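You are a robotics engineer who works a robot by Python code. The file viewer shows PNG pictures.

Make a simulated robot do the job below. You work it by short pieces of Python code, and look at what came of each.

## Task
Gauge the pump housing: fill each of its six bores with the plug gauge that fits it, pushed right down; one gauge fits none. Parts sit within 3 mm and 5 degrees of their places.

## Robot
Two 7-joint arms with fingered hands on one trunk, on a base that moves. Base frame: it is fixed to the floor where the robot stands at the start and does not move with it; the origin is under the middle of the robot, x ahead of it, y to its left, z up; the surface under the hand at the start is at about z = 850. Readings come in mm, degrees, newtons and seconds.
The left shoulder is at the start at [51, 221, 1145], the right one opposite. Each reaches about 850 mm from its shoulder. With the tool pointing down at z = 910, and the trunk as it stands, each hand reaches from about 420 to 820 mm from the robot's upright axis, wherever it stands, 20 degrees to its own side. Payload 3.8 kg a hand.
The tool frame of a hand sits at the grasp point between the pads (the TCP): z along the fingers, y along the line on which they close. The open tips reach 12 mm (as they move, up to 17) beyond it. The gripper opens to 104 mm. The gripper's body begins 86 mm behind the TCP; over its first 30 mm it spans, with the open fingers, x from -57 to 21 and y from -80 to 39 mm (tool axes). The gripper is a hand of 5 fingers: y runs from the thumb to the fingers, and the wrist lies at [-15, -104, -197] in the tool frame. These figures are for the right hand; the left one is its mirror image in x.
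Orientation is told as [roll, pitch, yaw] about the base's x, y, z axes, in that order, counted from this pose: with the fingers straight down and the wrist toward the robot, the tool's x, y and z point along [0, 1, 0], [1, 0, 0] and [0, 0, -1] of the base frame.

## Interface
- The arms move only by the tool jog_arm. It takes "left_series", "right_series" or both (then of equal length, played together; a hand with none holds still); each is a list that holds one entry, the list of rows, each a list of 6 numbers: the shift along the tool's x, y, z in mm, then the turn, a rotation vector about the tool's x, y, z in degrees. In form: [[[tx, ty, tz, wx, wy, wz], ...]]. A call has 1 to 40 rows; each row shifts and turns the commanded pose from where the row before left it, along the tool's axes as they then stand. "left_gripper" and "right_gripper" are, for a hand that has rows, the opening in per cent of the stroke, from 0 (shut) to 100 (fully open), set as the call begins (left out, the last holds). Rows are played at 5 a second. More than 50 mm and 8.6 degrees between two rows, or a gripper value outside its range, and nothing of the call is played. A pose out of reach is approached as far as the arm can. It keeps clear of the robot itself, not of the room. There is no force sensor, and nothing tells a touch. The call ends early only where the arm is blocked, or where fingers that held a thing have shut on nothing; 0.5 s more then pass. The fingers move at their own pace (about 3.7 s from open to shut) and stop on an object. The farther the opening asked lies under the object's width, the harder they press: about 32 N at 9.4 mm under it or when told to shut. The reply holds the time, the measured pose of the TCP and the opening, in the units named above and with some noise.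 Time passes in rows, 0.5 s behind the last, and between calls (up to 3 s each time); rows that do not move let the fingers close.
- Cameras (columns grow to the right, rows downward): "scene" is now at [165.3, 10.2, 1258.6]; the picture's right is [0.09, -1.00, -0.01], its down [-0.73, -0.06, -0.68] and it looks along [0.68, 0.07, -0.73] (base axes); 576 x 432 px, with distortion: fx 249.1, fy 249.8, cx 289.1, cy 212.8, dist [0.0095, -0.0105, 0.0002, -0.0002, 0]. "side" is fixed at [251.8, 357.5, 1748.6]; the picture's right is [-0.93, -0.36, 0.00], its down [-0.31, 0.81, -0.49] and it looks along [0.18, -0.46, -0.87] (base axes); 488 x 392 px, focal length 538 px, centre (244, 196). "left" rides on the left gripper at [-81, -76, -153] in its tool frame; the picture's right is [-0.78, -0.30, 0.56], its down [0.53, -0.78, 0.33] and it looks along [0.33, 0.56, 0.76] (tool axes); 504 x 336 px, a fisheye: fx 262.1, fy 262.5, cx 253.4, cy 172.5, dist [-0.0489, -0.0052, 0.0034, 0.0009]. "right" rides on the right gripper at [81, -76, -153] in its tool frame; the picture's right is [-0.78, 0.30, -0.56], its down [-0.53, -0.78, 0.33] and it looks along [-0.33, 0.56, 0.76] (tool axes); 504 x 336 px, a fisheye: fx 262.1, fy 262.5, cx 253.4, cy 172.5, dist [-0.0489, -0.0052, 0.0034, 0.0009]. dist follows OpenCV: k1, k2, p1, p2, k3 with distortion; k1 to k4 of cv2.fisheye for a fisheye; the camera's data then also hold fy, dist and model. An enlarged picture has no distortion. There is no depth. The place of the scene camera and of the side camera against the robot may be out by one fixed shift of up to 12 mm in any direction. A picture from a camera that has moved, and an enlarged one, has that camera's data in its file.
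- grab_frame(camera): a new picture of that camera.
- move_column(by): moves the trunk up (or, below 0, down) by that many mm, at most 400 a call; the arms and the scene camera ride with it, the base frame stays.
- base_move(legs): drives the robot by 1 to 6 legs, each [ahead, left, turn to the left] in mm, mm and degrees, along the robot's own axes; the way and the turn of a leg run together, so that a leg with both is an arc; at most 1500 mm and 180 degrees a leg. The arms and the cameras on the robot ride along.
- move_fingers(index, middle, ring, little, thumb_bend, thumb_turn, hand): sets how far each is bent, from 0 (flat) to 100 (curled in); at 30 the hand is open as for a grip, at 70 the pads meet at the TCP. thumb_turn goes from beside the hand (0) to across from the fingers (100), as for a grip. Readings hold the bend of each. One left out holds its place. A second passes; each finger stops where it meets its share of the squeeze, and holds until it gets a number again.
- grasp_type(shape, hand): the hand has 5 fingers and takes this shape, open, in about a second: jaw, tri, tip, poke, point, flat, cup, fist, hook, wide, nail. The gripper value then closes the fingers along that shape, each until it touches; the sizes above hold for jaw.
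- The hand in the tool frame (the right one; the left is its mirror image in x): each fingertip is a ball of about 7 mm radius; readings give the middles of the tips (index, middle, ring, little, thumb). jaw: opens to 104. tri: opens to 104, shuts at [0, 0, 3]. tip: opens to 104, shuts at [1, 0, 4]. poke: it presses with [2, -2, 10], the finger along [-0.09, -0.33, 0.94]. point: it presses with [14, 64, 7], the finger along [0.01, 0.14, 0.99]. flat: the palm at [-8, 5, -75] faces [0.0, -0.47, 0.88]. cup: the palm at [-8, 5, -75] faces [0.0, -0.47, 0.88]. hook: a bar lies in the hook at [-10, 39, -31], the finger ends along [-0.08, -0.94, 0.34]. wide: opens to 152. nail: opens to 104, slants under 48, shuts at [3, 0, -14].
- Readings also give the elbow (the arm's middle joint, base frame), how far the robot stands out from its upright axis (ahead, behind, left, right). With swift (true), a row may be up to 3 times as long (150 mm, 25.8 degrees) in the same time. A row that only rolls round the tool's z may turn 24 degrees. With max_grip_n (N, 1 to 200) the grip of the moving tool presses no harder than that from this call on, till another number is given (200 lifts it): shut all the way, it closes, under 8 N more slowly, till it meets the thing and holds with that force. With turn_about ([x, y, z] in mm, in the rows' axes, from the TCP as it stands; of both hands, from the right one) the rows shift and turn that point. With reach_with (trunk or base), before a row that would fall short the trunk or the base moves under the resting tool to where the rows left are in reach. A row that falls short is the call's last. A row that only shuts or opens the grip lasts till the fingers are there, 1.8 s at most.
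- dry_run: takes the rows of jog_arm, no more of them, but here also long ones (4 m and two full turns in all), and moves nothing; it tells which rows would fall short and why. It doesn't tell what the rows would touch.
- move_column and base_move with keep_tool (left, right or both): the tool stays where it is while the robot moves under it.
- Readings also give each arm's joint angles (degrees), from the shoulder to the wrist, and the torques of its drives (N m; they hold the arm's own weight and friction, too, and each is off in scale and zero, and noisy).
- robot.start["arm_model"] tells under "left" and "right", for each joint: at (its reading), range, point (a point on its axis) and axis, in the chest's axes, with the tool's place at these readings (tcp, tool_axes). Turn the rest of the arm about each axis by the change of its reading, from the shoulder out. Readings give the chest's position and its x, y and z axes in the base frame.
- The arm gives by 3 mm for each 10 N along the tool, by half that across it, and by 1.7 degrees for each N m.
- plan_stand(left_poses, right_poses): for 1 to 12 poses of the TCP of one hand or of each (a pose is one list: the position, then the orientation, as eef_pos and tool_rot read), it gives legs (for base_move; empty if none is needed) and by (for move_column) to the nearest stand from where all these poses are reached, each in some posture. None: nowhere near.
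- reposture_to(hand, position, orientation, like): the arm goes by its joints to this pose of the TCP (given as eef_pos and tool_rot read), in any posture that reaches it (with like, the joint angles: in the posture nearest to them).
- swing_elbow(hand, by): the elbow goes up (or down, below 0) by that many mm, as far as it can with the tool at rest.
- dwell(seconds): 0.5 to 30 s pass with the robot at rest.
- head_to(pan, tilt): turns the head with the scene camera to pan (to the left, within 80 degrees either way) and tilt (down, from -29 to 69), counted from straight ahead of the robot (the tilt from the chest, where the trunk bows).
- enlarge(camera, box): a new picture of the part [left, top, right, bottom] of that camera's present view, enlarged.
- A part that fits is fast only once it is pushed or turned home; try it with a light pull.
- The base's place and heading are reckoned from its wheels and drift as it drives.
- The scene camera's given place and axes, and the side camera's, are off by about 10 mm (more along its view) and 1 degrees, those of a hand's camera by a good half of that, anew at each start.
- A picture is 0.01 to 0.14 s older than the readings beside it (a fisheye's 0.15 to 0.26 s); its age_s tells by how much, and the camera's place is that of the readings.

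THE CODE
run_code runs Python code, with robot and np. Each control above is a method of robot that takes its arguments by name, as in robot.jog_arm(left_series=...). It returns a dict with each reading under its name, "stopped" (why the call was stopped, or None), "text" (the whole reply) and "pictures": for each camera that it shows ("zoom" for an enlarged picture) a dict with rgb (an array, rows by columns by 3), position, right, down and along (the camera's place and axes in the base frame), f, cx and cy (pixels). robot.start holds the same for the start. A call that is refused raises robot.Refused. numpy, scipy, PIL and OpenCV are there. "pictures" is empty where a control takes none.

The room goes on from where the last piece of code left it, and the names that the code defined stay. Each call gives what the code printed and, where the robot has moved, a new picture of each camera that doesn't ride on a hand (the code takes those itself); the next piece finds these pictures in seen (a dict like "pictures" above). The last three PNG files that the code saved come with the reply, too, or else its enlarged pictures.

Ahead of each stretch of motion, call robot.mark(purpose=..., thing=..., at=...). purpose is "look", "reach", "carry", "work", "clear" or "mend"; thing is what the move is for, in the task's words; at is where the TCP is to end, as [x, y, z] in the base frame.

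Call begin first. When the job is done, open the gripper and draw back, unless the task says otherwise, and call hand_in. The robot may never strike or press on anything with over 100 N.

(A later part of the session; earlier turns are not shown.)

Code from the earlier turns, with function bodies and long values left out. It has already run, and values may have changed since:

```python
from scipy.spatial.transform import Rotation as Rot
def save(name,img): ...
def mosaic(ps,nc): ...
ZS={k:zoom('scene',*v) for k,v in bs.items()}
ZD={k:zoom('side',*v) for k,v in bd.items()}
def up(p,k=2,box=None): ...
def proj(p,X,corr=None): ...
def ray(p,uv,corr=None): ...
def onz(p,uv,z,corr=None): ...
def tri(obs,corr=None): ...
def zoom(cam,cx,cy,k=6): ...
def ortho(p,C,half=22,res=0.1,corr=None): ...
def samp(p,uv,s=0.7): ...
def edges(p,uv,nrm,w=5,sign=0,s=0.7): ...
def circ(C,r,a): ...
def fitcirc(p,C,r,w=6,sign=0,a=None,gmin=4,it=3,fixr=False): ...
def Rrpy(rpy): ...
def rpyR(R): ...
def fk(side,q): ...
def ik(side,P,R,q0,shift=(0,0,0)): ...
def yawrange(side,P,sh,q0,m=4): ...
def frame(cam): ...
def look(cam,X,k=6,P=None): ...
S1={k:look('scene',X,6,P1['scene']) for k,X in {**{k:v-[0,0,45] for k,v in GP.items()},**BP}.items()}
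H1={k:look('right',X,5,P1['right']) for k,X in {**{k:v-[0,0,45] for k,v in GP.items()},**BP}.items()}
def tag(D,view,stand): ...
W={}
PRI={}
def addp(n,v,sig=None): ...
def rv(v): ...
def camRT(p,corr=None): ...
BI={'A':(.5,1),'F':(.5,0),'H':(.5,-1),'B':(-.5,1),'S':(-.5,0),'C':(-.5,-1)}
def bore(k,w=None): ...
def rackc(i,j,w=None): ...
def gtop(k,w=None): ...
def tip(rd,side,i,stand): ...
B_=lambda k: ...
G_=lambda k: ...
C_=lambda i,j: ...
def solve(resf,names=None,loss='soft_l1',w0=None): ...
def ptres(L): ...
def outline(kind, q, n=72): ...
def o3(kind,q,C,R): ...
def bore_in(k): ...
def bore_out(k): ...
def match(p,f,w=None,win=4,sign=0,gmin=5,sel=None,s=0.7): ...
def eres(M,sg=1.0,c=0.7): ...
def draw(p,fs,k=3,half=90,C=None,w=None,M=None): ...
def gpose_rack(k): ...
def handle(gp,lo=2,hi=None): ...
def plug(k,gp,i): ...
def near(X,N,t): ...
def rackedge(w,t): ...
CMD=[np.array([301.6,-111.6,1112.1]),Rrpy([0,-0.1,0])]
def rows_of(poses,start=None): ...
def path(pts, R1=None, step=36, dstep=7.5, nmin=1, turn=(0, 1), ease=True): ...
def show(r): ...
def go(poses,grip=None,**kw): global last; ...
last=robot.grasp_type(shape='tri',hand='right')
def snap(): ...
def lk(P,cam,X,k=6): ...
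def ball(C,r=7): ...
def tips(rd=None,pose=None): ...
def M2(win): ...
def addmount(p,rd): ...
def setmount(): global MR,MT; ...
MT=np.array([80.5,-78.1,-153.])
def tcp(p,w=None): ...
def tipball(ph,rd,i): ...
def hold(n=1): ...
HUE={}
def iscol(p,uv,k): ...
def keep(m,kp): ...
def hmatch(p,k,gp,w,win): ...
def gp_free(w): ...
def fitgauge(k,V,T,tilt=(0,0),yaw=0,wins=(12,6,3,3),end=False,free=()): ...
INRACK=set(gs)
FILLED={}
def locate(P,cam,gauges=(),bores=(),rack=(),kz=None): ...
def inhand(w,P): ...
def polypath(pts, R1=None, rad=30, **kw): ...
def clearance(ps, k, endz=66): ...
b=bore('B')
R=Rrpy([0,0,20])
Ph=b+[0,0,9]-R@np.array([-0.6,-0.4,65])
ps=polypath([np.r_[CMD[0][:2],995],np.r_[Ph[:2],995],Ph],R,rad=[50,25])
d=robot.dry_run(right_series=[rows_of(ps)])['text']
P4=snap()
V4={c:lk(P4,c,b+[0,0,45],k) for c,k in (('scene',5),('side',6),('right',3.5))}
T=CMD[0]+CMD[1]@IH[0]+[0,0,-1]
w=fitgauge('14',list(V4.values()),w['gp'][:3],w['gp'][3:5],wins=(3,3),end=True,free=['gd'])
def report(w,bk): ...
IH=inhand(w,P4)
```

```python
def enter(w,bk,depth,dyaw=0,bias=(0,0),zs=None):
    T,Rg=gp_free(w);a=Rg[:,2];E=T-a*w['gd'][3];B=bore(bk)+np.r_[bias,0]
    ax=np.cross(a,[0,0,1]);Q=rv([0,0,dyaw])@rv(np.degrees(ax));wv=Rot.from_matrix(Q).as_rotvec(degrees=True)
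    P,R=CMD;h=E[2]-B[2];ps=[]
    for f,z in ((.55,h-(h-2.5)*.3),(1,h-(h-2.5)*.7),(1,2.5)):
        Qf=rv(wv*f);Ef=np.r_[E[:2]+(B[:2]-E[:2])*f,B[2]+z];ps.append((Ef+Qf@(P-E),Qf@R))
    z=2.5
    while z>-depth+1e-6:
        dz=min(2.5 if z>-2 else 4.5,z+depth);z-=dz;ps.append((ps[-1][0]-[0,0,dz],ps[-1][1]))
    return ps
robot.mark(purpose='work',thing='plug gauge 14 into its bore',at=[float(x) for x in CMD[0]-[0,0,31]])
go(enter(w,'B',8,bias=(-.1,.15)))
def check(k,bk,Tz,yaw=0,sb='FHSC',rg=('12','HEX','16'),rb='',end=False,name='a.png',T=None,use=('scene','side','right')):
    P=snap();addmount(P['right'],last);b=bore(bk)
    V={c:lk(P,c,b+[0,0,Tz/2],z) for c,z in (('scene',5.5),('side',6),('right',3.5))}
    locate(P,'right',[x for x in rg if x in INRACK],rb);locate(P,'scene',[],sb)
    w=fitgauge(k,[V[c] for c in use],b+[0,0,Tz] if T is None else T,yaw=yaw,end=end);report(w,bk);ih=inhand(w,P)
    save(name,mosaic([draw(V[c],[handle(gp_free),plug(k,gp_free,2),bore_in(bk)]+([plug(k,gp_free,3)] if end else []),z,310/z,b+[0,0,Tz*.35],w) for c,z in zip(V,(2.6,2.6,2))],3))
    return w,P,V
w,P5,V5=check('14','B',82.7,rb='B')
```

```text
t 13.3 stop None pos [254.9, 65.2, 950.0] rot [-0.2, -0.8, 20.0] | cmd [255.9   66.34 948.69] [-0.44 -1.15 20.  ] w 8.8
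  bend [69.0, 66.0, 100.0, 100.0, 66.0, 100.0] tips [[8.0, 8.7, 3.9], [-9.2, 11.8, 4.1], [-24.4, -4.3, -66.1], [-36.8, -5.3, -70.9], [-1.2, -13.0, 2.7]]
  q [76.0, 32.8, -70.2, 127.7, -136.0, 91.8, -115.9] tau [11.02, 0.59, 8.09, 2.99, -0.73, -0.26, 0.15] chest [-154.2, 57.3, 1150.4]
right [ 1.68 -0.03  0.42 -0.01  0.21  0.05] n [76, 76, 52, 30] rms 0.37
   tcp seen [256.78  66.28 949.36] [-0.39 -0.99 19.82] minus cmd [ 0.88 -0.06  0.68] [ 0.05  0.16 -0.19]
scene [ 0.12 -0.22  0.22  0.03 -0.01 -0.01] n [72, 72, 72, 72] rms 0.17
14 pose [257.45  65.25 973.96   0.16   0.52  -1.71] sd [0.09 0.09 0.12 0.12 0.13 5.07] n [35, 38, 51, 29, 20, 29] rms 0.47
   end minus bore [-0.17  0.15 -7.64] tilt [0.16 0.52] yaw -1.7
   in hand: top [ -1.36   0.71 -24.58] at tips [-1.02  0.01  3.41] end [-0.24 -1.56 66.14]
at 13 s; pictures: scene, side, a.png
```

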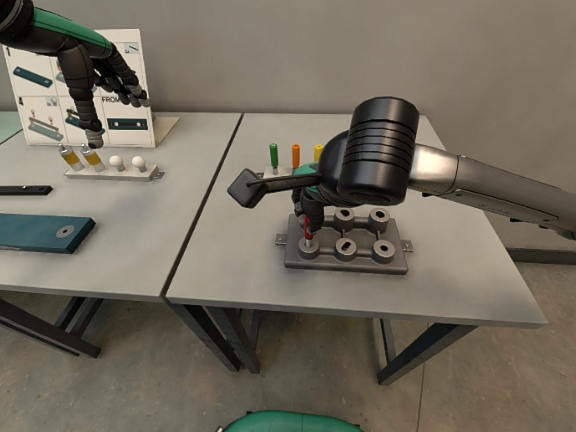

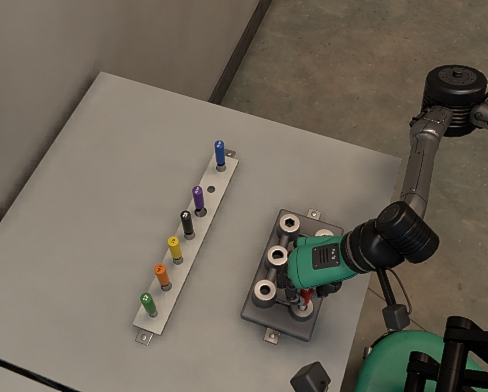

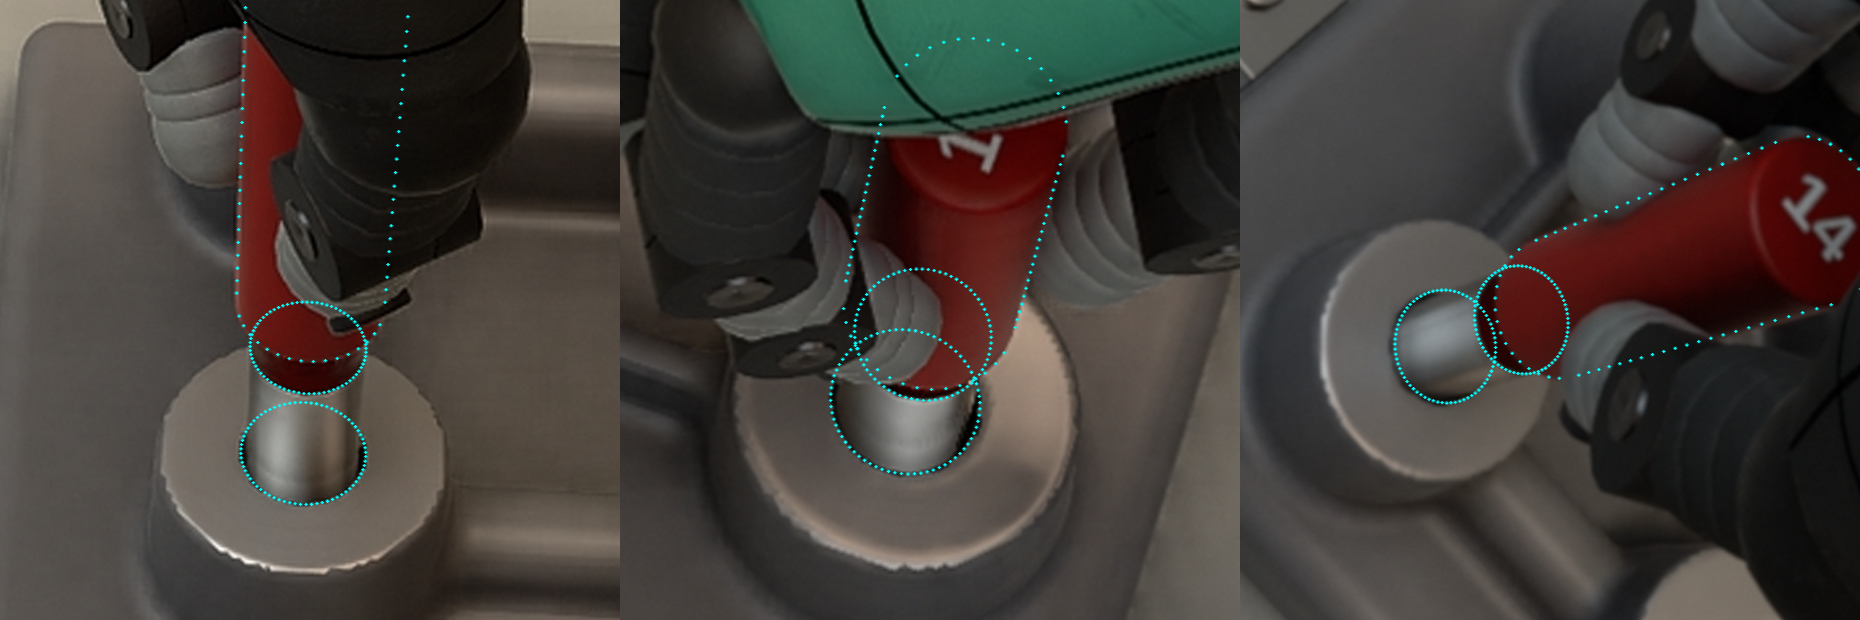

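```python
def down(ds): 
    z=np.cumsum(ds);return [(CMD[0]-[0,0,a],CMD[1].copy()) for a in z]
go(down([4,5,4,3,1.5]))
w,P6,V6=check('14','B',68.7,rb='B')
```

```text
t 14.8 stop None pos [255.2, 66.9, 939.1] rot [-0.3, -1.5, 20.0] | cmd [255.9   66.34 931.19] [-0.44 -1.15 20.  ] w 9.6
  bend [70.0, 67.0, 100.0, 100.0, 65.0, 100.0] tips [[8.9, 8.8, 3.1], [-10.3, 10.9, 3.7], [-24.4, -4.3, -66.1], [-36.8, -5.3, -70.9], [0.2, -11.9, 2.9]]
  q [74.9, 33.5, -71.8, 128.0, -138.5, 90.2, -115.5] tau [7.54, 2.08, 3.33, 1.5, -0.01, 0.41, 0.07] chest [-154.8, 57.8, 1150.7]
right [ 0.23 -0.71  2.08 -0.08 -0.13 -0.16] n [76, 76, 55, 49] rms 0.38
   tcp seen [256.93  66.48 936.59] [-0.28 -1.61 19.85] minus cmd [1.03 0.14 5.41] [ 0.16 -0.46 -0.16]
scene [ 0.06 -0.19  0.16  0.06  0.01  0.02] n [19, 18, 72, 72] rms 0.29
14 pose [257.66  65.33 957.25   0.22   0.62   0.01] sd [ 0.14  0.11  0.23  0.19  0.24 15.  ] n [33, 29, 36, 4, 1, 0] rms 0.62
   end minus bore [ -0.13   0.34 -24.35] tilt [0.22 0.62] yaw 0.0
   in hand: top [ -1.43   0.88 -20.63] at tips [-1.09 -0.16  7.35] end [-0.32 -2.48 70.06]
at 15 s; pictures: scene, side, a.png
```

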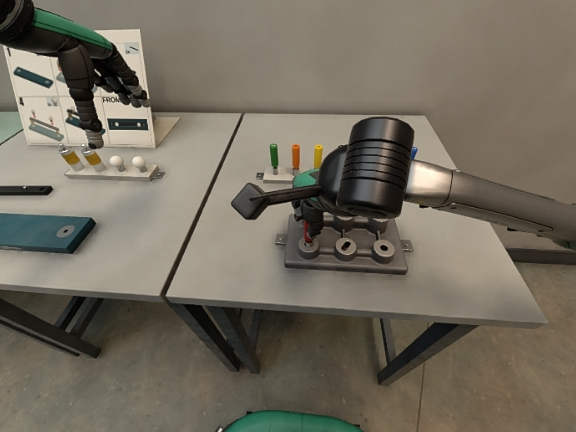

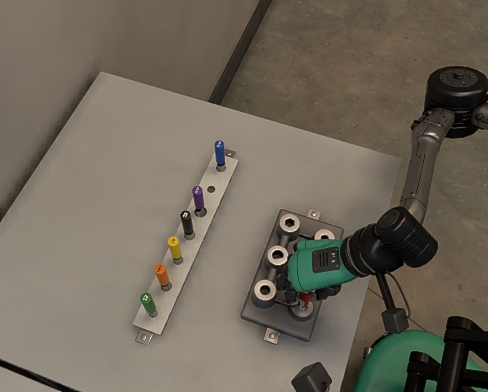

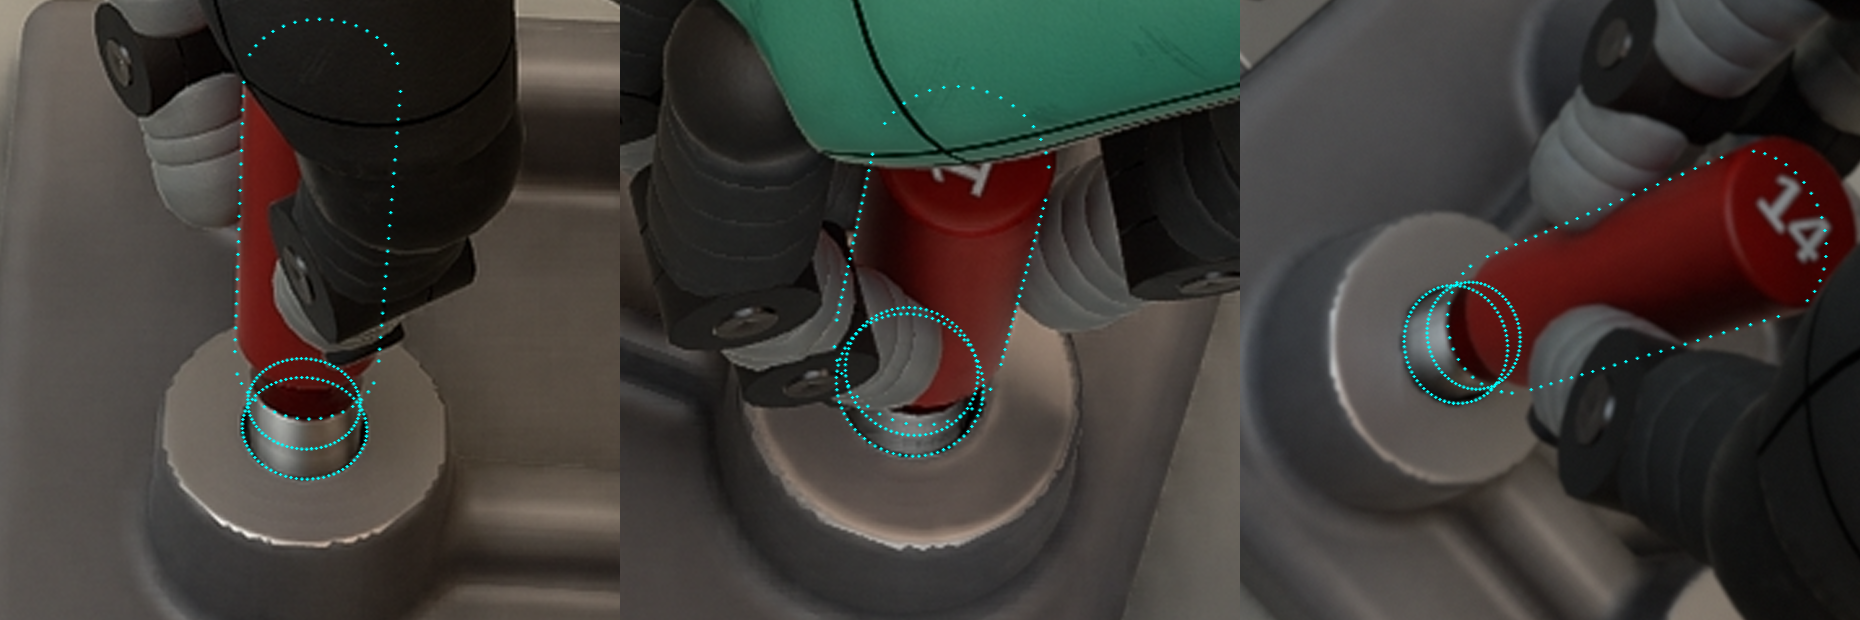

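```python
w=fitgauge('14',list(V6.values()),bore('B')+[0,0,72]);report(w,'B');inhand(w,P6)
for nm,Z in (('s0',ZS),('side',ZD),('s1',S1),('r1',H1)):
    for k in BI:
        p=Z[k];t=camRT(p)[1];X,N,T=bore_in(k)(W,t);v=(bore(k)-t);tn=np.hypot(*v[:2])/-v[2];v=v*[1,1,0];v/=np.linalg.norm(v)
        i=np.argmax(N@v+0.02*(X@v));ds=np.arange(8,30,.25);y=samp(p,proj(p,X[i]-np.outer(ds,[0,0,1]))).mean(1);gq=np.gradient(y)
        vis=(X[i]@v-(X@v).min())/tn;m=ds<vis-2
        if vis>21 : print(nm,k,'tan %.2f'%tn,'edge at %.1f'%ds[m][gq[m].argmax()],'g %.1f'%gq[m].max(),'vis %.0f'%vis)
save('a.png',mosaic([draw(V6[c],[handle(gp_free),plug('14',gp_free,2),bore_in('B')],z,310/z,bore('B')+[0,0,15],w) for c,z in zip(V6,(4,4,3))]+[draw(Z[k],[bore_out(k)],z,310/z) for Z,k,z in ((ZS,'H',6),(ZS,'A',6),(H1,'F',6))],3))
```

```text
14 pose [257.59  65.5  962.48   0.01   0.43  -1.57] sd [0.1  0.09 0.13 0.13 0.15 4.25] n [33, 33, 51, 29, 15, 29] rms 0.53
   end minus bore [  0.1    0.16 -19.12] tilt [0.01 0.43] yaw -1.6
   in hand: top [ -1.28   1.01 -25.87] at tips [-1.06  0.03  2.12] end [-0.59 -2.19 64.83]
s0 A tan 0.49 edge at 21.0 g 7.1 vis 35
s0 F tan 0.47 edge at 21.0 g 7.4 vis 41
s0 H tan 0.52 edge at 21.0 g 8.3 vis 35
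s0 B tan 0.31 edge at 23.0 g 4.7 vis 51
s0 S tan 0.27 edge at 23.2 g 3.6 vis 79
s0 C tan 0.34 edge at 22.0 g 4.6 vis 38
side A tan 0.36 edge at 20.8 g 3.8 vis 48
side F tan 0.44 edge at 20.8 g 3.8 vis 40
side H tan 0.52 edge at 20.5 g 3.0 vis 35
side B tan 0.35 edge at 22.2 g 3.1 vis 45
side S tan 0.42 edge at 26.8 g 8.1 vis 42
side C tan 0.50 edge at 21.0 g 2.7 vis 26
s1 B tan 0.72 edge at 19.8 g 4.3 vis 22
s1 S tan 0.74 edge at 25.8 g 8.4 vis 30
r1 A tan 0.38 edge at 21.2 g 2.5 vis 46
r1 F tan 0.28 edge at 22.2 g 2.8 vis 68
r1 H tan 0.29 edge at 22.5 g 1.7 vis 62
r1 B tan 0.27 edge at 22.2 g 1.8 vis 59
r1 S tan 0.12 edge at 26.0 g 0.8 vis 113
r1 C tan 0.13 edge at 25.8 g 0.8 vis 100
at 15 s; pictures: a.png
```

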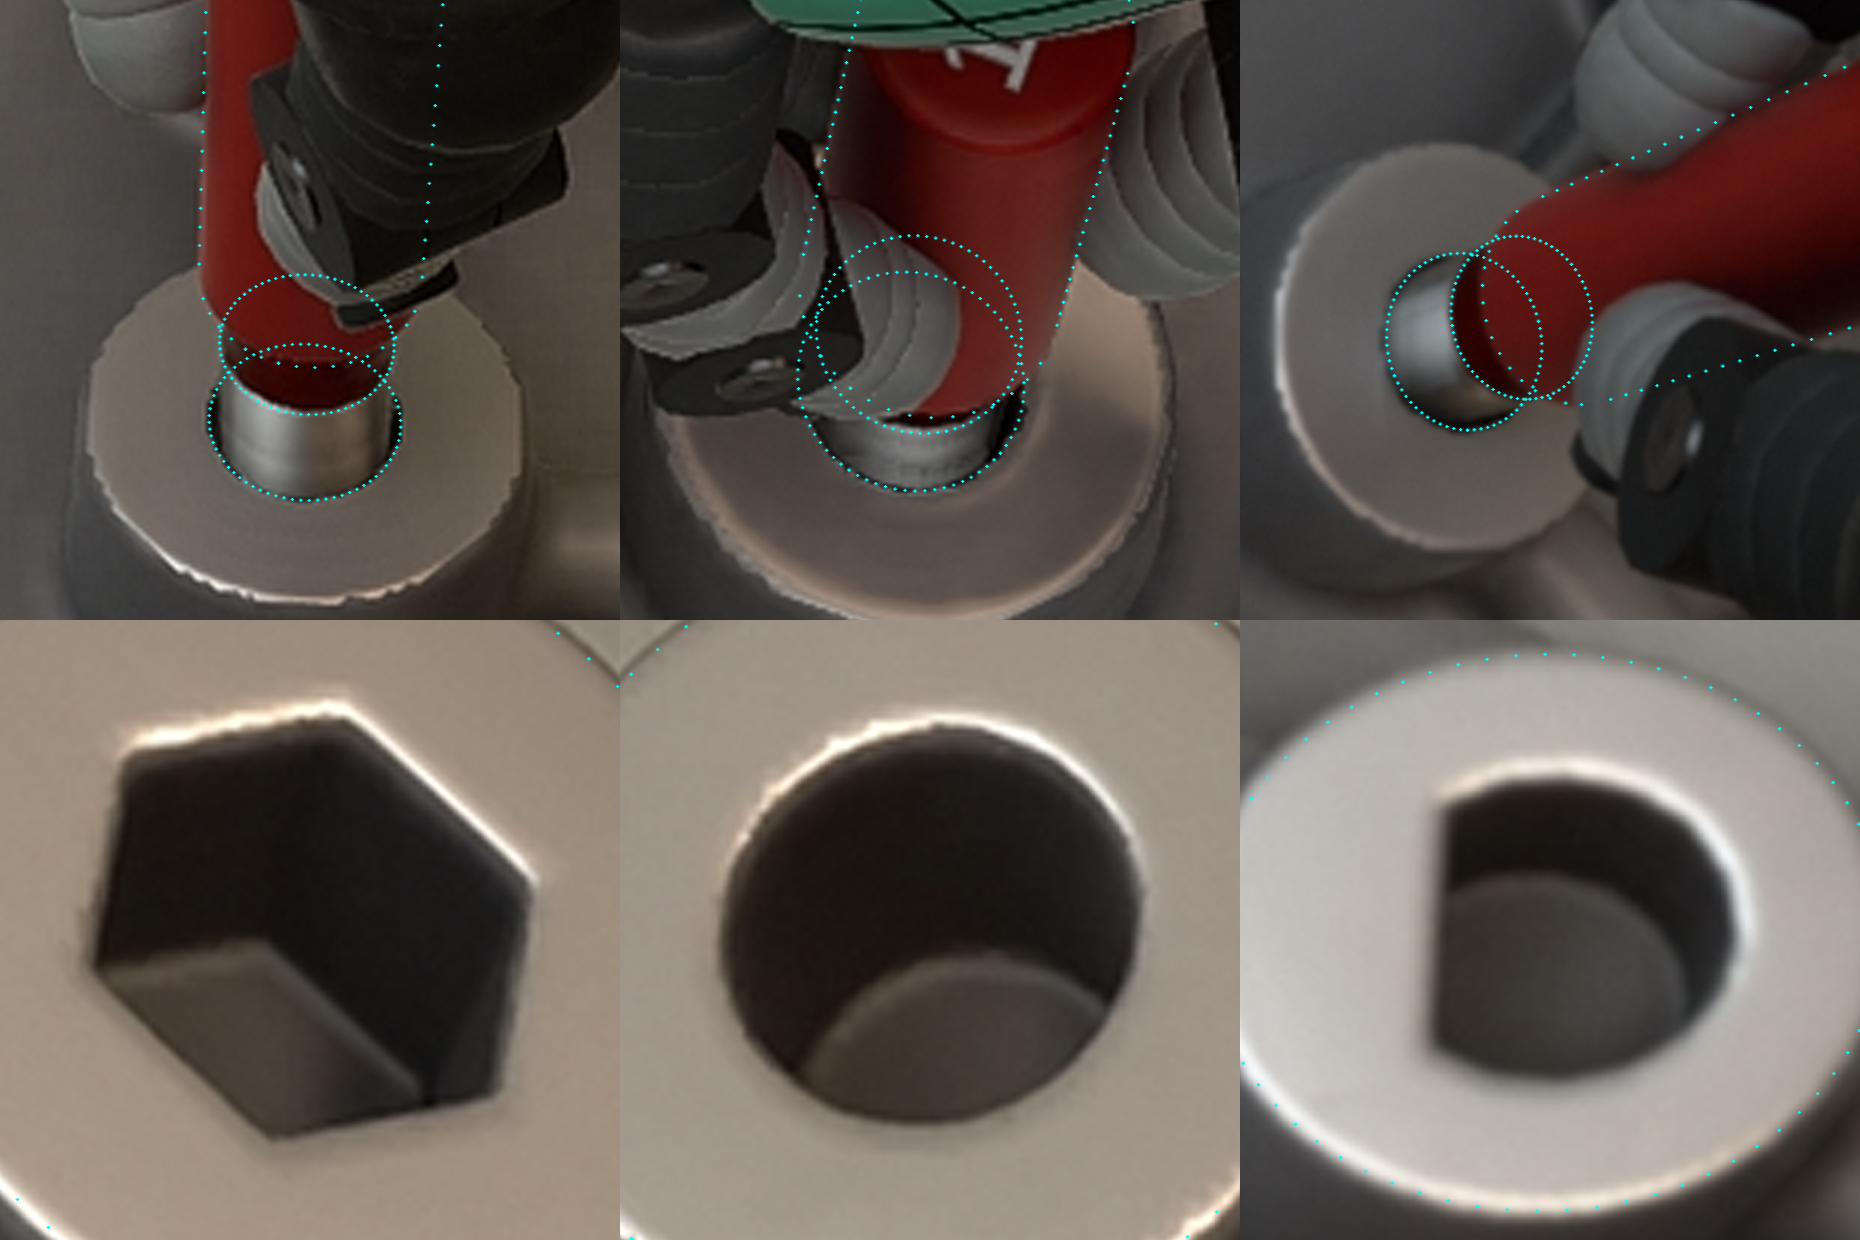

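```python
FILLED['B']='14';GOFF=np.array([-0.5,-0.1,-24.]);BOFF=np.array([.3,-.3,0])
def release(k,relief=4.,grip=34):
    robot.mark(purpose='clear',thing='plug gauge '+k,at=[float(x) for x in CMD[0]+[0,0,55]])
    go(down([-relief*.5,-relief*.5,0]),grip=grip)
def reach(k,yaw,zc,z2=985):
    R=Rrpy([0,0,yaw]);Pg=gtop(k)-R@GOFF-BOFF
    ps=polypath([np.r_[CMD[0][:2],zc],np.r_[Pg[:2],z2],Pg],R,rad=[22,28],turn=(.15,.85))
    print(len(ps),np.array([p for p,_ in ps]).round(0).tolist())
    d=robot.dry_run(right_series=[rows_of(ps)])['text'];assert d.startswith('every row'),d
    return ps,Pg
def pregrip(k,rg,sg,sb='AHC'):
    P=snap();addmount(P['right'],last);g=gtop(k)
    locate(P,'right',rg);locate(P,'scene',sg,sb)
    p,R=tcp(P['right']);print('   handle top in tool frame',R.T@(g-p))
    V={c:lk(P,c,g-[0,0,30],z) for c,z in (('scene',6),('side',6),('right',3.5))}
    save('a.png',mosaic([draw(V[c],[handle(gpose_rack(k))],z,310/z,g-[0,0,30]) for c,z in zip(V,(2.2,2.2,1.6))],3))
    return P,V
release('14',5)
ps,Pg=reach('12',20,1003)
robot.mark(purpose='reach',thing='plug gauge 12',at=[float(x) for x in Pg])
go(ps)
P7,V7=pregrip('12',['12'],['12','FLAT'])
```

```text
t 15.9 stop None pos [255.6, 66.2, 936.3] rot [-0.5, -1.2, 19.8] | cmd [255.9   66.34 936.19] [-0.44 -1.15 20.  ] w 32.3
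  bend [57.0, 57.0, 99.0, 100.0, 58.0, 100.0] tips [[8.6, 24.8, 4.0], [-9.8, 23.8, 3.3], [-24.6, -5.8, -61.7], [-36.8, -6.6, -66.2], [-0.9, -24.6, 2.9]]
  q [74.9, 33.4, -71.9, 127.9, -138.3, 90.4, -115.4] tau [11.47, 0.42, 7.96, 3.1, -0.64, -0.27, 0.18] chest [-155.4, 56.8, 1151.0]
14 [[256.0, 66.0, 942.0], [256.0, 66.0, 957.0], [256.0, 66.0, 982.0], [279.0, 76.0, 999.0], [310.0, 88.0, 999.0], [341.0, 100.0, 996.0], [372.0, 113.0, 994.0], [403.0, 125.0, 992.0], [434.0, 137.0, 989.0], [464.0, 149.0, 982.0], [487.0, 158.0, 962.0], [487.0, 159.0, 938.0], [487.0, 159.0, 924.0], [487.0, 159.0, 919.0]]
t 19.4 stop None pos [485.7, 158.6, 918.0] rot [-0.1, 0.0, 20.1] | cmd [487.32 158.59 918.92] [ 0.  0. 20.] w 36.5
  bend [56.0, 56.0, 95.0, 96.0, 56.0, 100.0] tips [[8.9, 25.2, 4.4], [-9.2, 25.3, 4.3], [-25.0, -6.7, -54.8], [-37.0, -8.1, -62.0], [-1.4, -25.3, 2.1]]
  q [85.1, -0.5, -72.1, 55.2, -131.8, 65.7, -144.4] tau [16.95, -1.24, 7.01, 3.64, -0.32, -0.63, 0.08] chest [-153.1, 57.3, 1150.8]
right [ 0.99 -1.03  0.73  0.13  0.14 -0.03] n [30] rms 0.32
   tcp seen [487.61 157.54 918.92] [-0.16 -0.33 20.06] minus cmd [ 0.29 -1.05 -0.01] [-0.16 -0.33  0.06]
scene [ 0.19 -0.58  0.56 -0.02 -0.    0.  ] n [33, 30, 56, 72, 72] rms 0.20
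   handle top in tool frame [  0.13   0.31 -24.  ]
at 19 s; pictures: scene, side, a.png
```

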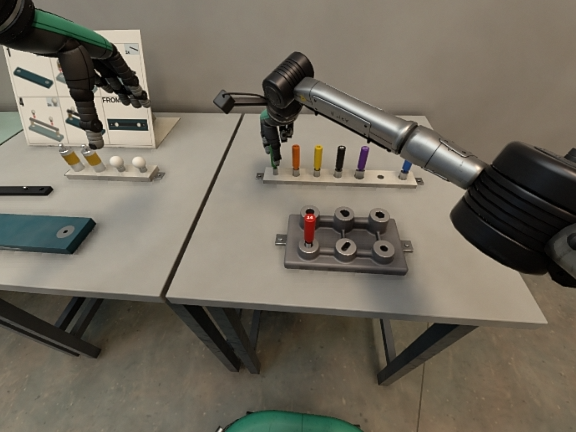

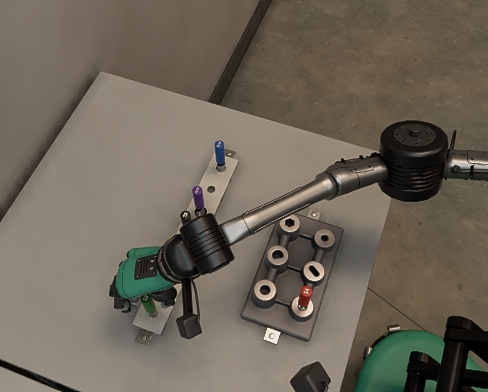

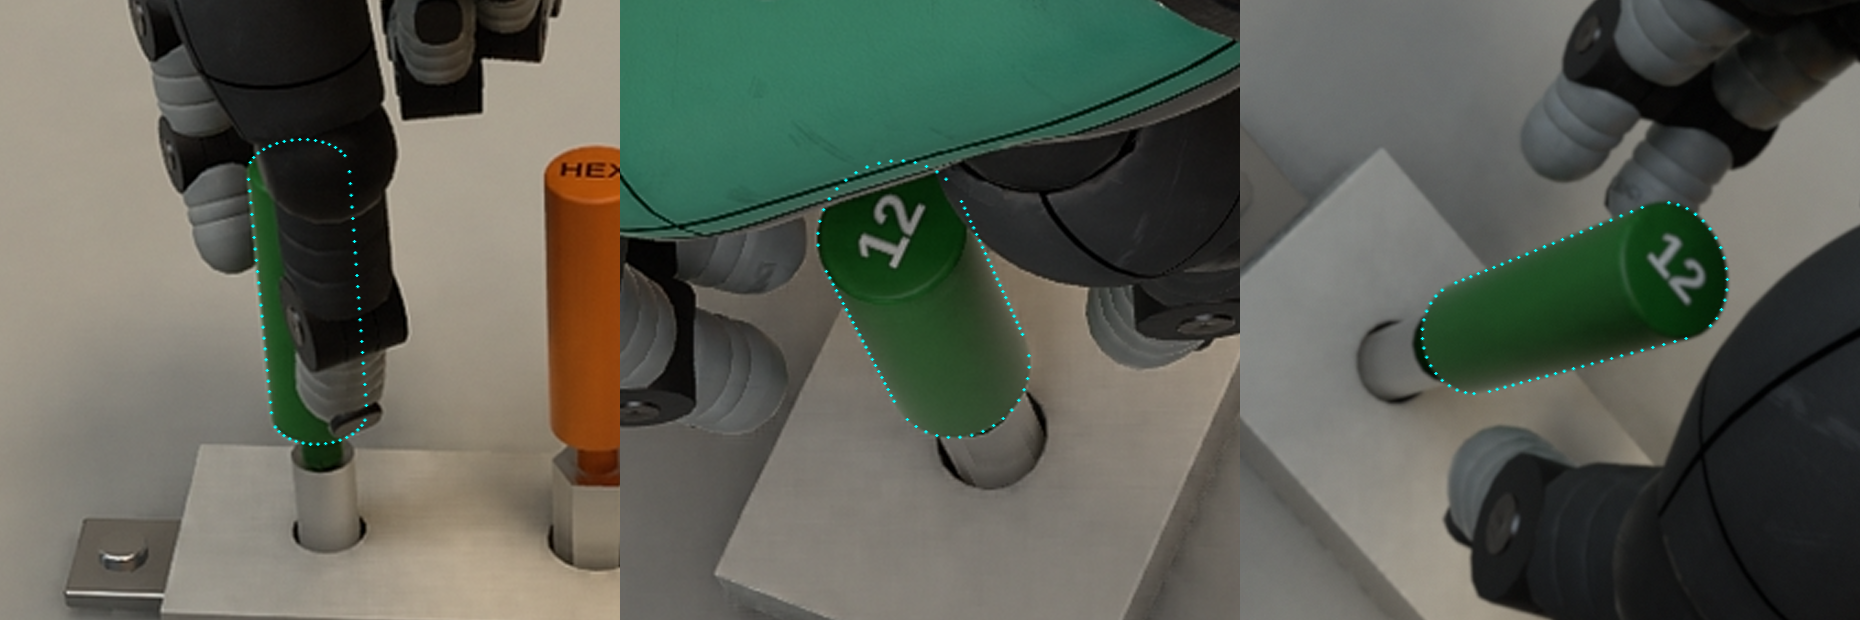

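```python
def standing(k,bk,P,yaw=0,cams=('scene','side')):
    V=[lk(P,c,bore(bk)+[0,0,35],6 if c!='right' else 4) for c in cams]
    w=fitgauge(k,V,bore(bk)+[0,0,71.6],yaw=yaw);print('   top over the boss %.2f'%(w['gp'][2]-bore(bk)[2]));return w,V
standing('14','B',P7)
def grip(k,rg,sg,sb='AHC'):
    go(hold(1),grip=0,max_grip_n=20)
    P=snap();g=gtop(k);locate(P,'right',rg,rack=[] if rg else [(-1,1),(1,1)]);locate(P,'scene',sg,sb)
    V={c:lk(P,c,g-[0,0,35],z) for c,z in (('scene',6),('side',6),('right',4))}
    w=fitgauge(k,list(V.values()),g,yaw=.7);ih=inhand(w,P)
    save('b.png',mosaic([draw(V[c],[handle(gp_free),plug(k,gp_free,2)],2,150,g-[0,0,35],w) for c in V],3))
    assert 5<last['right_gripper_width']<14 and np.abs(w['gp'][3:5]).max()<3
    return w,P,V,ih
def carry(k,bk,yaw,zc=997,via=(),end=(-0.3,-1.0,66),rad=None,turn=(.12,.88),off=(.4,-.2,0)):
    R=Rrpy([0,0,yaw]);Ph=bore(bk)+[0,0,8]-R@np.array(end)-np.array(off)
    ps=polypath([np.r_[CMD[0][:2],zc],*via,np.r_[Ph[:2],zc],Ph],R,rad=rad or [45]+[30]*len(via)+[22],turn=turn)
    print(len(ps),clearance(ps,k));d=robot.dry_run(right_series=[rows_of(ps)])['text'];assert d.startswith('every row'),d
    assert min(v for n,v in list(clearance(ps,k).items())+[('',99)] if n!=bk)>12
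    return ps,Ph
w,P8,V8,IH=grip('12',[],['FLAT'])
ps,Ph=carry('12','C',20)
robot.mark(purpose='carry',thing='plug gauge 12',at=[float(x) for x in Ph-[0,0,27]])
go(ps);INRACK.discard('12')
w,P9,V9=check('12','C',98.8,sb='SF',rg=('HEX','16'),rb='SFA',end=True)
```

```text
14 pose [256.8   65.47 962.99  -0.02   0.03   0.08] sd [ 0.06  0.07  0.09  0.1   0.1  14.99] n [75, 67, 29, 24] rms 0.38
   top over the boss 72.14
t 22.3 stop None pos [485.8, 158.9, 918.3] rot [-0.1, 0.0, 20.1] | cmd [487.32 158.59 918.92] [ 0.  0. 20.] w 10.2
  bend [69.0, 68.0, 100.0, 100.0, 64.0, 100.0] tips [[8.0, 9.9, 3.7], [-9.0, 9.7, 2.5], [-24.1, -6.4, -63.9], [-36.0, -7.2, -69.7], [-0.6, -14.9, 3.1]]
  q [85.1, -0.5, -72.1, 55.3, -131.8, 65.8, -144.4] tau [16.35, -0.81, 6.57, 4.09, -0.36, -0.39, 0.18] chest [-152.9, 57.4, 1150.8]
Traceback (most recent call last):
  File "code21", line 31, in locate
    s,sd=solve(eres(M,c=max(.7,win/4)),[P[cam]['view']])
         ~~~~~^^^^^^^^^^^^^^^^^^^^^^^^^^^^^^^^^^^^^^^^^^
  File "code12", line 68, in solve
    s=least_squares(f,np.concatenate([w0[n] for n in names]),x_scale=1.0,max_nfev=25)
  File "code12", line 66, in f
    w=un(x);r=resf(w)
              ~~~~^^^
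  File "code13", line 42, in f
    return np.concatenate(out)
           ~~~~~~~~~~~~~~^^^^^
ValueError: need at least one array to concatenate
at 22 s; pictures: scene, side, 227_zoom.png, 232_zoom.png, 233_zoom.png
```

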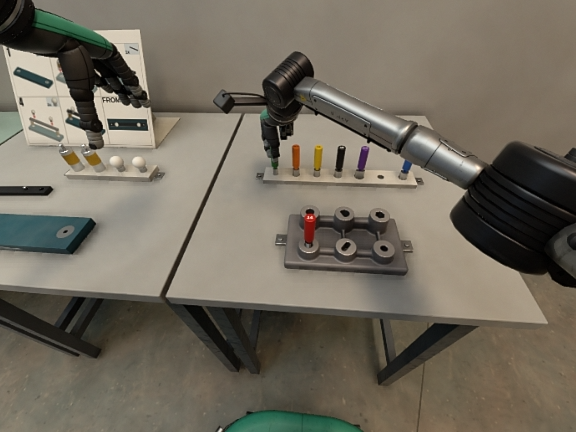

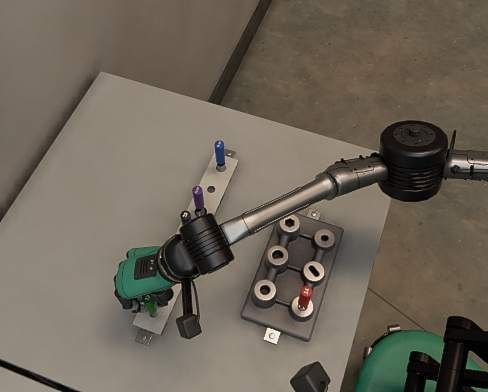

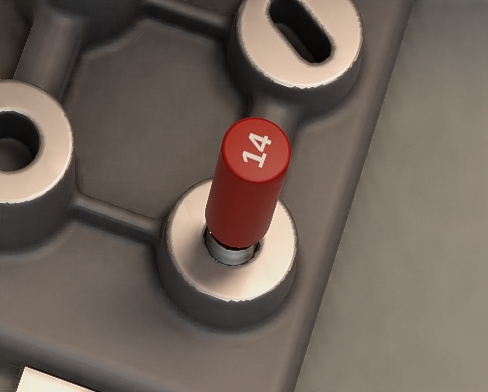

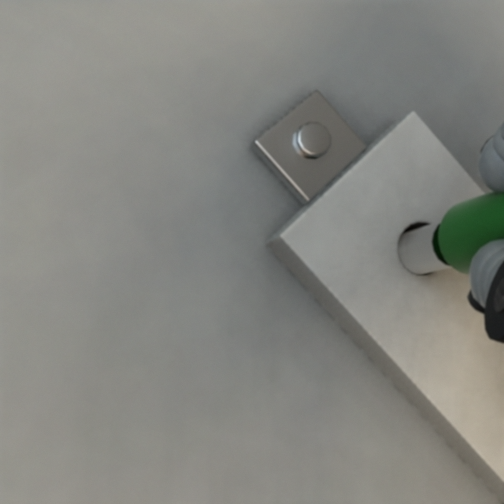

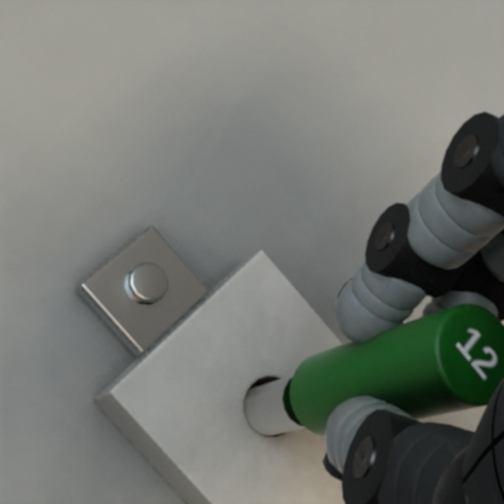

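```python
def iscol(p,uv,k):
    c=samp(p,uv);m=c.mean(-1,keepdims=True);d=c-m;n=np.linalg.norm(d,axis=-1)
    th={'12':.16,'SLOT':.14,'FLAT':.25}.get(k,.33)
    return (n/(m[...,0]+8)>th)&((d@HUE[k])/np.maximum(n,1e-6)>(0.85 if th>.3 else .75))
def locate(P,cam,gauges=(),bores=(),rack=(),kz=None):
    kz=kz or (6 if cam=='scene' else 4)
    if cam=='right' and not W[P[cam]['view']].any():   # start from the commanded pose
        camRT(P[cam]);Rn=P[cam]['_R'];W[P[cam]['view']]=.6*np.r_[Rn.T@(CMD[0]+BOFF+CMD[1]@MT-P[cam]['position']),0,0,0].clip(-2.5,2.5)
    Z={k:lk(P,cam,gtop(k)-[0,0,40],kz) for k in gauges};Z.update({k:lk(P,cam,bore(k),kz) for k in bores});Z.update({k:lk(P,cam,rackc(*k),kz) for k in rack})
    for win in (12,6,3):
        M=[(hmatch(Z[k],k,gpose_rack(k),W,win) if k!='18' else match(Z[k],handle(gpose_rack(k)),win=win)) for k in gauges]+[dict(match(Z[k],bore_in(k),sign=1,win=win,gmin=8),wt=.6) for k in bores]
        if win<=3 or not M: M+=[match(Z[k],rackedge,win=win,gmin=4,sign=-1) for k in rack]
        s,sd=solve(eres(M,c=max(.7,win/4)),[P[cam]['view']])
    print(cam,W[P[cam]['view']],'n',[int(m['ok'].sum()) for m in M],'rms %.2f'%np.sqrt((eres(M)(W)**2).mean()))
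    if cam=='right':
        p,R=tcp(P['right']);print('   tcp seen',p,rpyR(R),'minus cmd',p-CMD[0],rpyR(R)-rpyR(CMD[1]))
    return M,Z
def gripped(k,rg,sg,sb='AHC',rack=()):
    P=snap();g=gtop(k);locate(P,'right',rg,rack=rack);locate(P,'scene',sg,sb)
    V={c:lk(P,c,g-[0,0,35],z) for c,z in (('scene',6),('side',6),('right',4))}
    w=fitgauge(k,list(V.values()),g,yaw=.7);ih=inhand(w,P);print('   moved',w['gp'][:3]-g)
    save('b.png',mosaic([draw(V[c],[handle(gp_free),plug(k,gp_free,2)],2,150,g-[0,0,35],w) for c in V],3))
    assert 5<last['right_gripper_width']<14 and np.abs(w['gp'][3:5]).max()<3
    return w,P,V,ih
w,P8,V8,IH=gripped('12',[],['FLAT'],rack=[(-1,1),(1,1)])
ps,Ph=carry('12','C',20)
robot.mark(purpose='carry',thing='plug gauge 12',at=[float(x) for x in Ph-[0,0,27]])
go(ps);INRACK.discard('12')
w,P9,V9=check('12','C',98.8,sb='SF',rg=('HEX','16'),rb='SFA',end=True)
```

```text
right [ 0.81 -0.59  1.12  0.09  0.08 -0.06] n [32, 25] rms 0.40
   tcp seen [487.43 157.54 918.5 ] [-0.14 -0.29 20.08] minus cmd [ 0.11 -1.05 -0.43] [-0.14 -0.29  0.08]
scene [ 0.34 -0.46  0.4   0.   -0.03  0.02] n [32, 56, 72, 72] rms 0.17
12 pose [484.82 156.19 944.02   1.    -1.     1.78] sd [0.13 0.1  0.14 0.13 0.13 5.74] n [36, 30, 45, 30, 24, 29] rms 0.45
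   in hand: top [ -0.43  -2.78 -25.54] at tips [-0.08 -2.3   2.45] end [ 0.73 -1.21 65.2 ]
   moved [-2.88 -1.6   1.1 ]
15 {'HEX': 18.3, 'A': 32.4, 'F': 25.3, 'H': 29.5, 'S': 36.9, 'C': 8.0}
t 25.5 stop None pos [257.5, -65.2, 964.6] rot [0.0, 0.1, 20.1] | cmd [258.8  -65.4  964.85] [ 0.  0. 20.] w 10.6
  bend [70.0, 69.0, 100.0, 100.0, 63.0, 100.0] tips [[8.9, 8.9, 2.9], [-9.3, 9.7, 2.6], [-26.0, -4.4, -65.6], [-37.1, -6.2, -71.2], [-0.1, -14.7, 2.5]]
  q [70.1, 61.1, -57.6, 137.0, -122.2, 80.8, -129.8] tau [9.24, 2.93, 7.62, 1.82, -0.52, -0.44, 0.0] chest [-152.8, 57.3, 1150.4]
right [ 1.18 -1.69  0.11  0.08  0.08 -0.01] n [76, 76, 72, 72, 72] rms 0.34
   tcp seen [259.38 -65.37 966.75] [ 0.06 -0.22 20.03] minus cmd [0.58 0.03 1.91] [ 0.06 -0.22  0.03]
scene [ 0.03 -0.21  0.13  0.04 -0.   -0.02] n [72, 72] rms 0.17
12 pose [258.15 -66.59 990.32   0.19   0.52  -0.26] sd [ 0.07  0.07  0.09  0.07  0.07 14.84] n [54, 59, 31, 27, 28, 6, 29, 30, 20] rms 0.48
   end minus bore [-1.04 -0.07  8.72] tilt [0.19 0.52] yaw -0.3
   in hand: top [ -0.7   -1.49 -23.57] at tips [-0.55 -1.8   4.42] end [-0.23 -2.51 67.18]
at 26 s; pictures: scene, side, b.png, a.png
```

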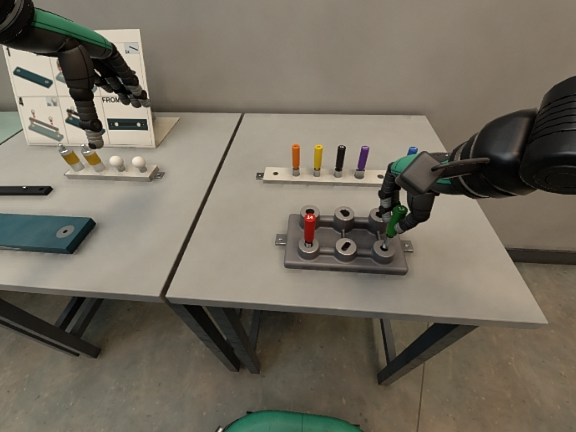

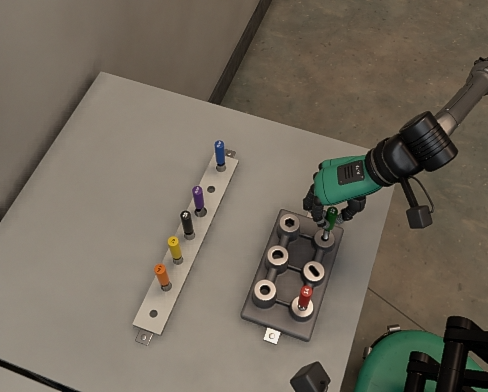

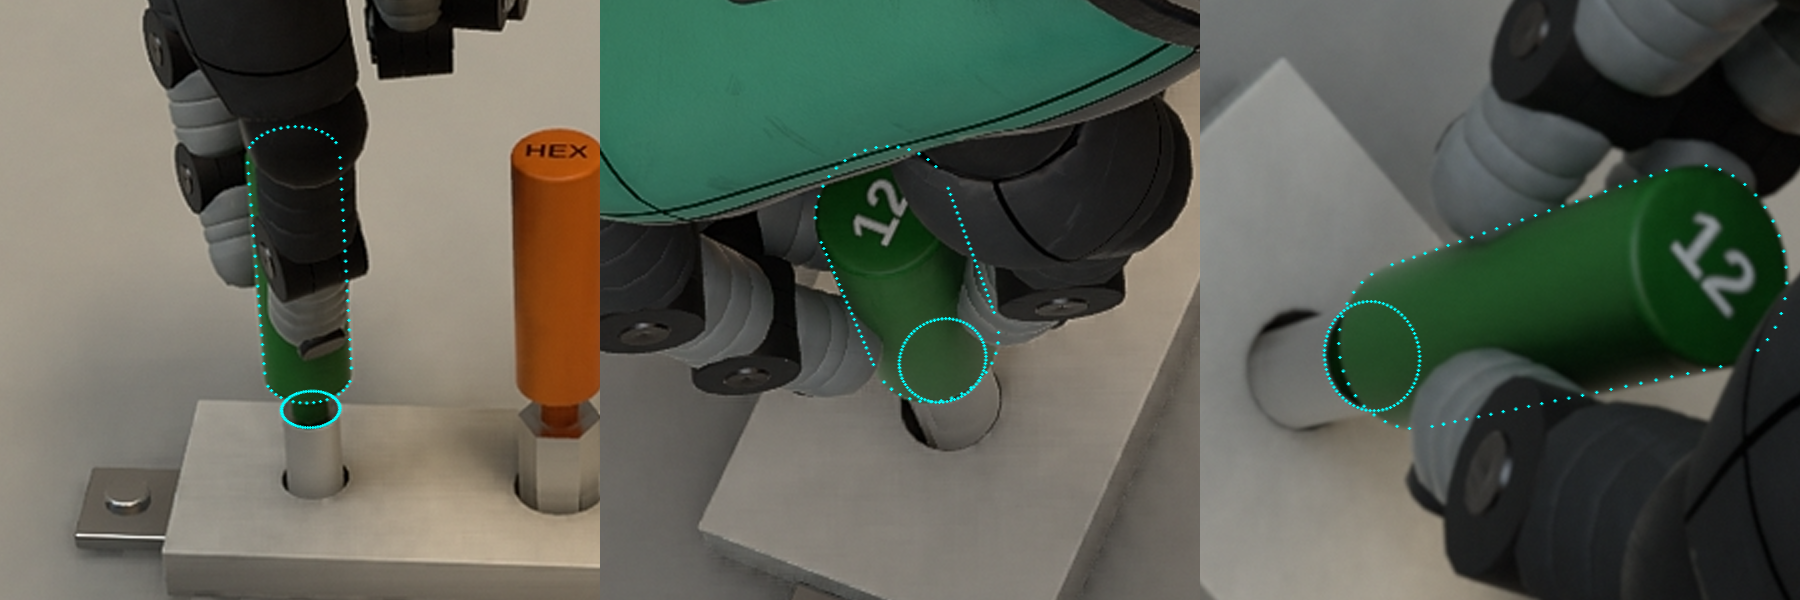

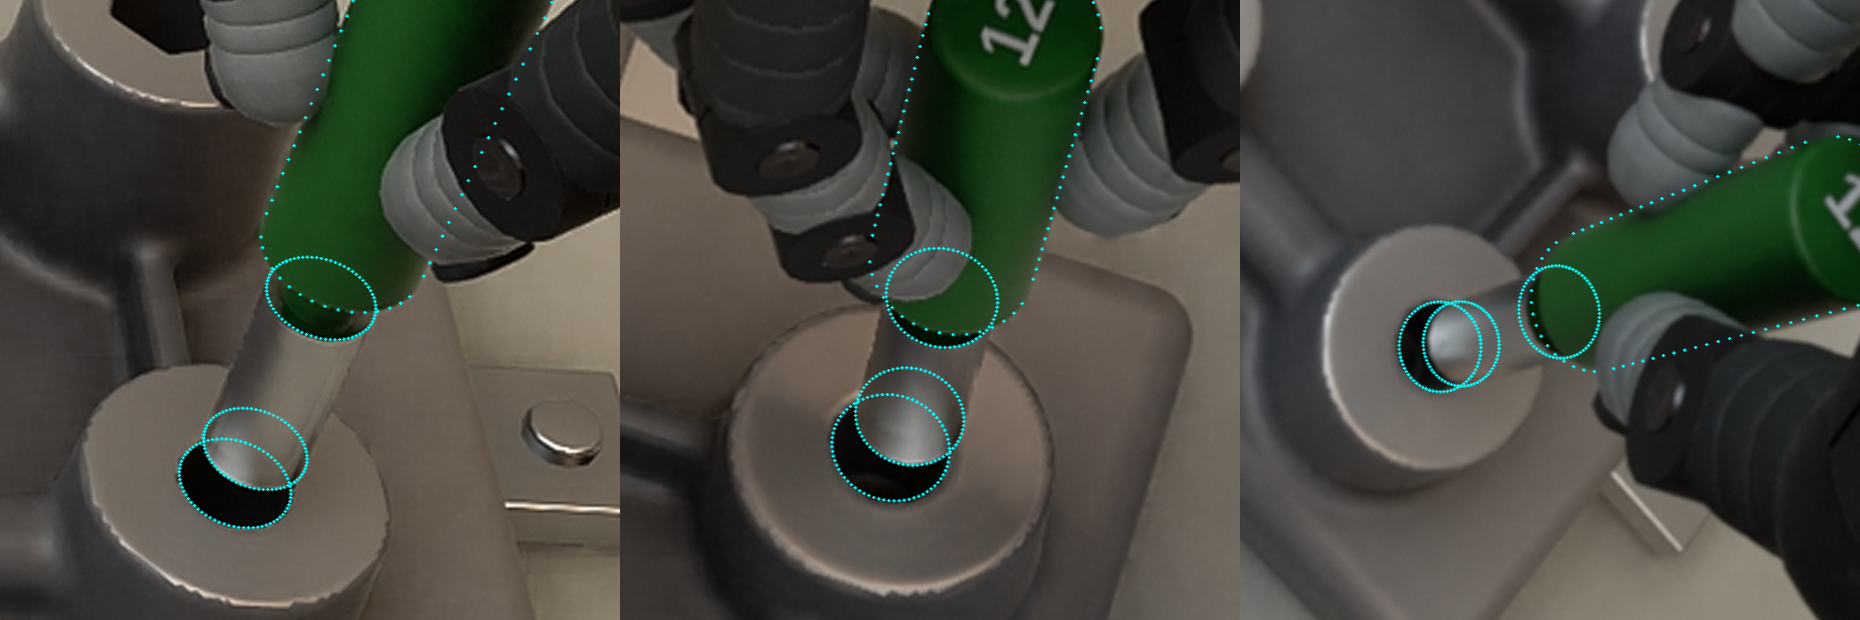

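```python
def joint(k,bk,w,P,V,rb,rg=(),end=True,use=('scene','side','right'),name='a.png'):
    Z={b:lk(P,'right',bore(b),4) for b in rb};Zg={g:lk(P,'right',gtop(g)-[0,0,40],4) for g in rg}
    w=dict(w);vr=P['right']['view']
    for win in (6,3,3):
        M=[dict(match(Z[b],bore_in(b),w,sign=1,win=win,gmin=8),wt=.3) for b in rb]+[dict(hmatch(Zg[g],g,gpose_rack(g),w,win),wt=.3) for g in rg]
        M+=[match(V['right'],bore_in(bk),w,sign=1,win=win,gmin=8,sel=near)]
        for c in use:
            p=V[c];M+=[hmatch(p,k,gp_free,w,win),dict(match(p,plug(k,gp_free,2),w,win=win,sign=1,sel=near),wt=.7)]
            if end: M+=[dict(match(p,plug(k,gp_free,3),w,win=win,sel=near),wt=.7)]
        s,sd=solve(eres(M,c=max(.7,win/4)),['gp',vr],w0=w)
    W[vr]=w[vr];print('joint',w['gp'],sd['gp'],w[vr],'rms %.2f'%np.sqrt((eres(M)(w)**2).mean()),[int(m['ok'].sum()) for m in M]);report(w,bk);inhand(w,P);print('   tcp minus cmd',tcp(P['right'])[0]-CMD[0])
    save(name,mosaic([draw(V[c],[handle(gp_free),plug(k,gp_free,2),bore_in(bk)]+([plug(k,gp_free,3)] if end else []),z,310/z,bore(bk)+[0,0,20],w) for c,z in zip(V,(4,4,3.4))],3))
    return w
w2=fitgauge('12',[V9['scene'],V9['side']],w['gp'][:3],end=True);report(w2,'C')
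w=joint('12','C',w2,P9,V9,'SF',('16',))
```

```text
12 pose [258.16 -66.56 990.36   0.2    0.56  -0.07] sd [ 0.07  0.08  0.09  0.08  0.08 15.  ] n [54, 60, 29, 28, 29, 30] rms 0.35
   end minus bore [-1.1  -0.02  8.76] tilt [0.2  0.56] yaw -0.1
joint [258.16 -66.66 990.36   0.32   0.55  -2.12] [0.06 0.08 0.1  0.08 0.07 5.33] [-0.13 -1.24  0.78  0.13  0.18  0.09] rms 0.38 [67, 53, 76, 17, 55, 29, 30, 58, 28, 30, 46, 29, 27]
   end minus bore [-1.07  0.08  8.76] tilt [0.32 0.55] yaw -2.1
   in hand: top [ -1.19  -1.29 -24.83] at tips [-0.98 -1.66  3.17] end [-0.5  -2.48 65.92]
   tcp minus cmd [0.3  0.38 0.69]
at 26 s; pictures: a.png
```

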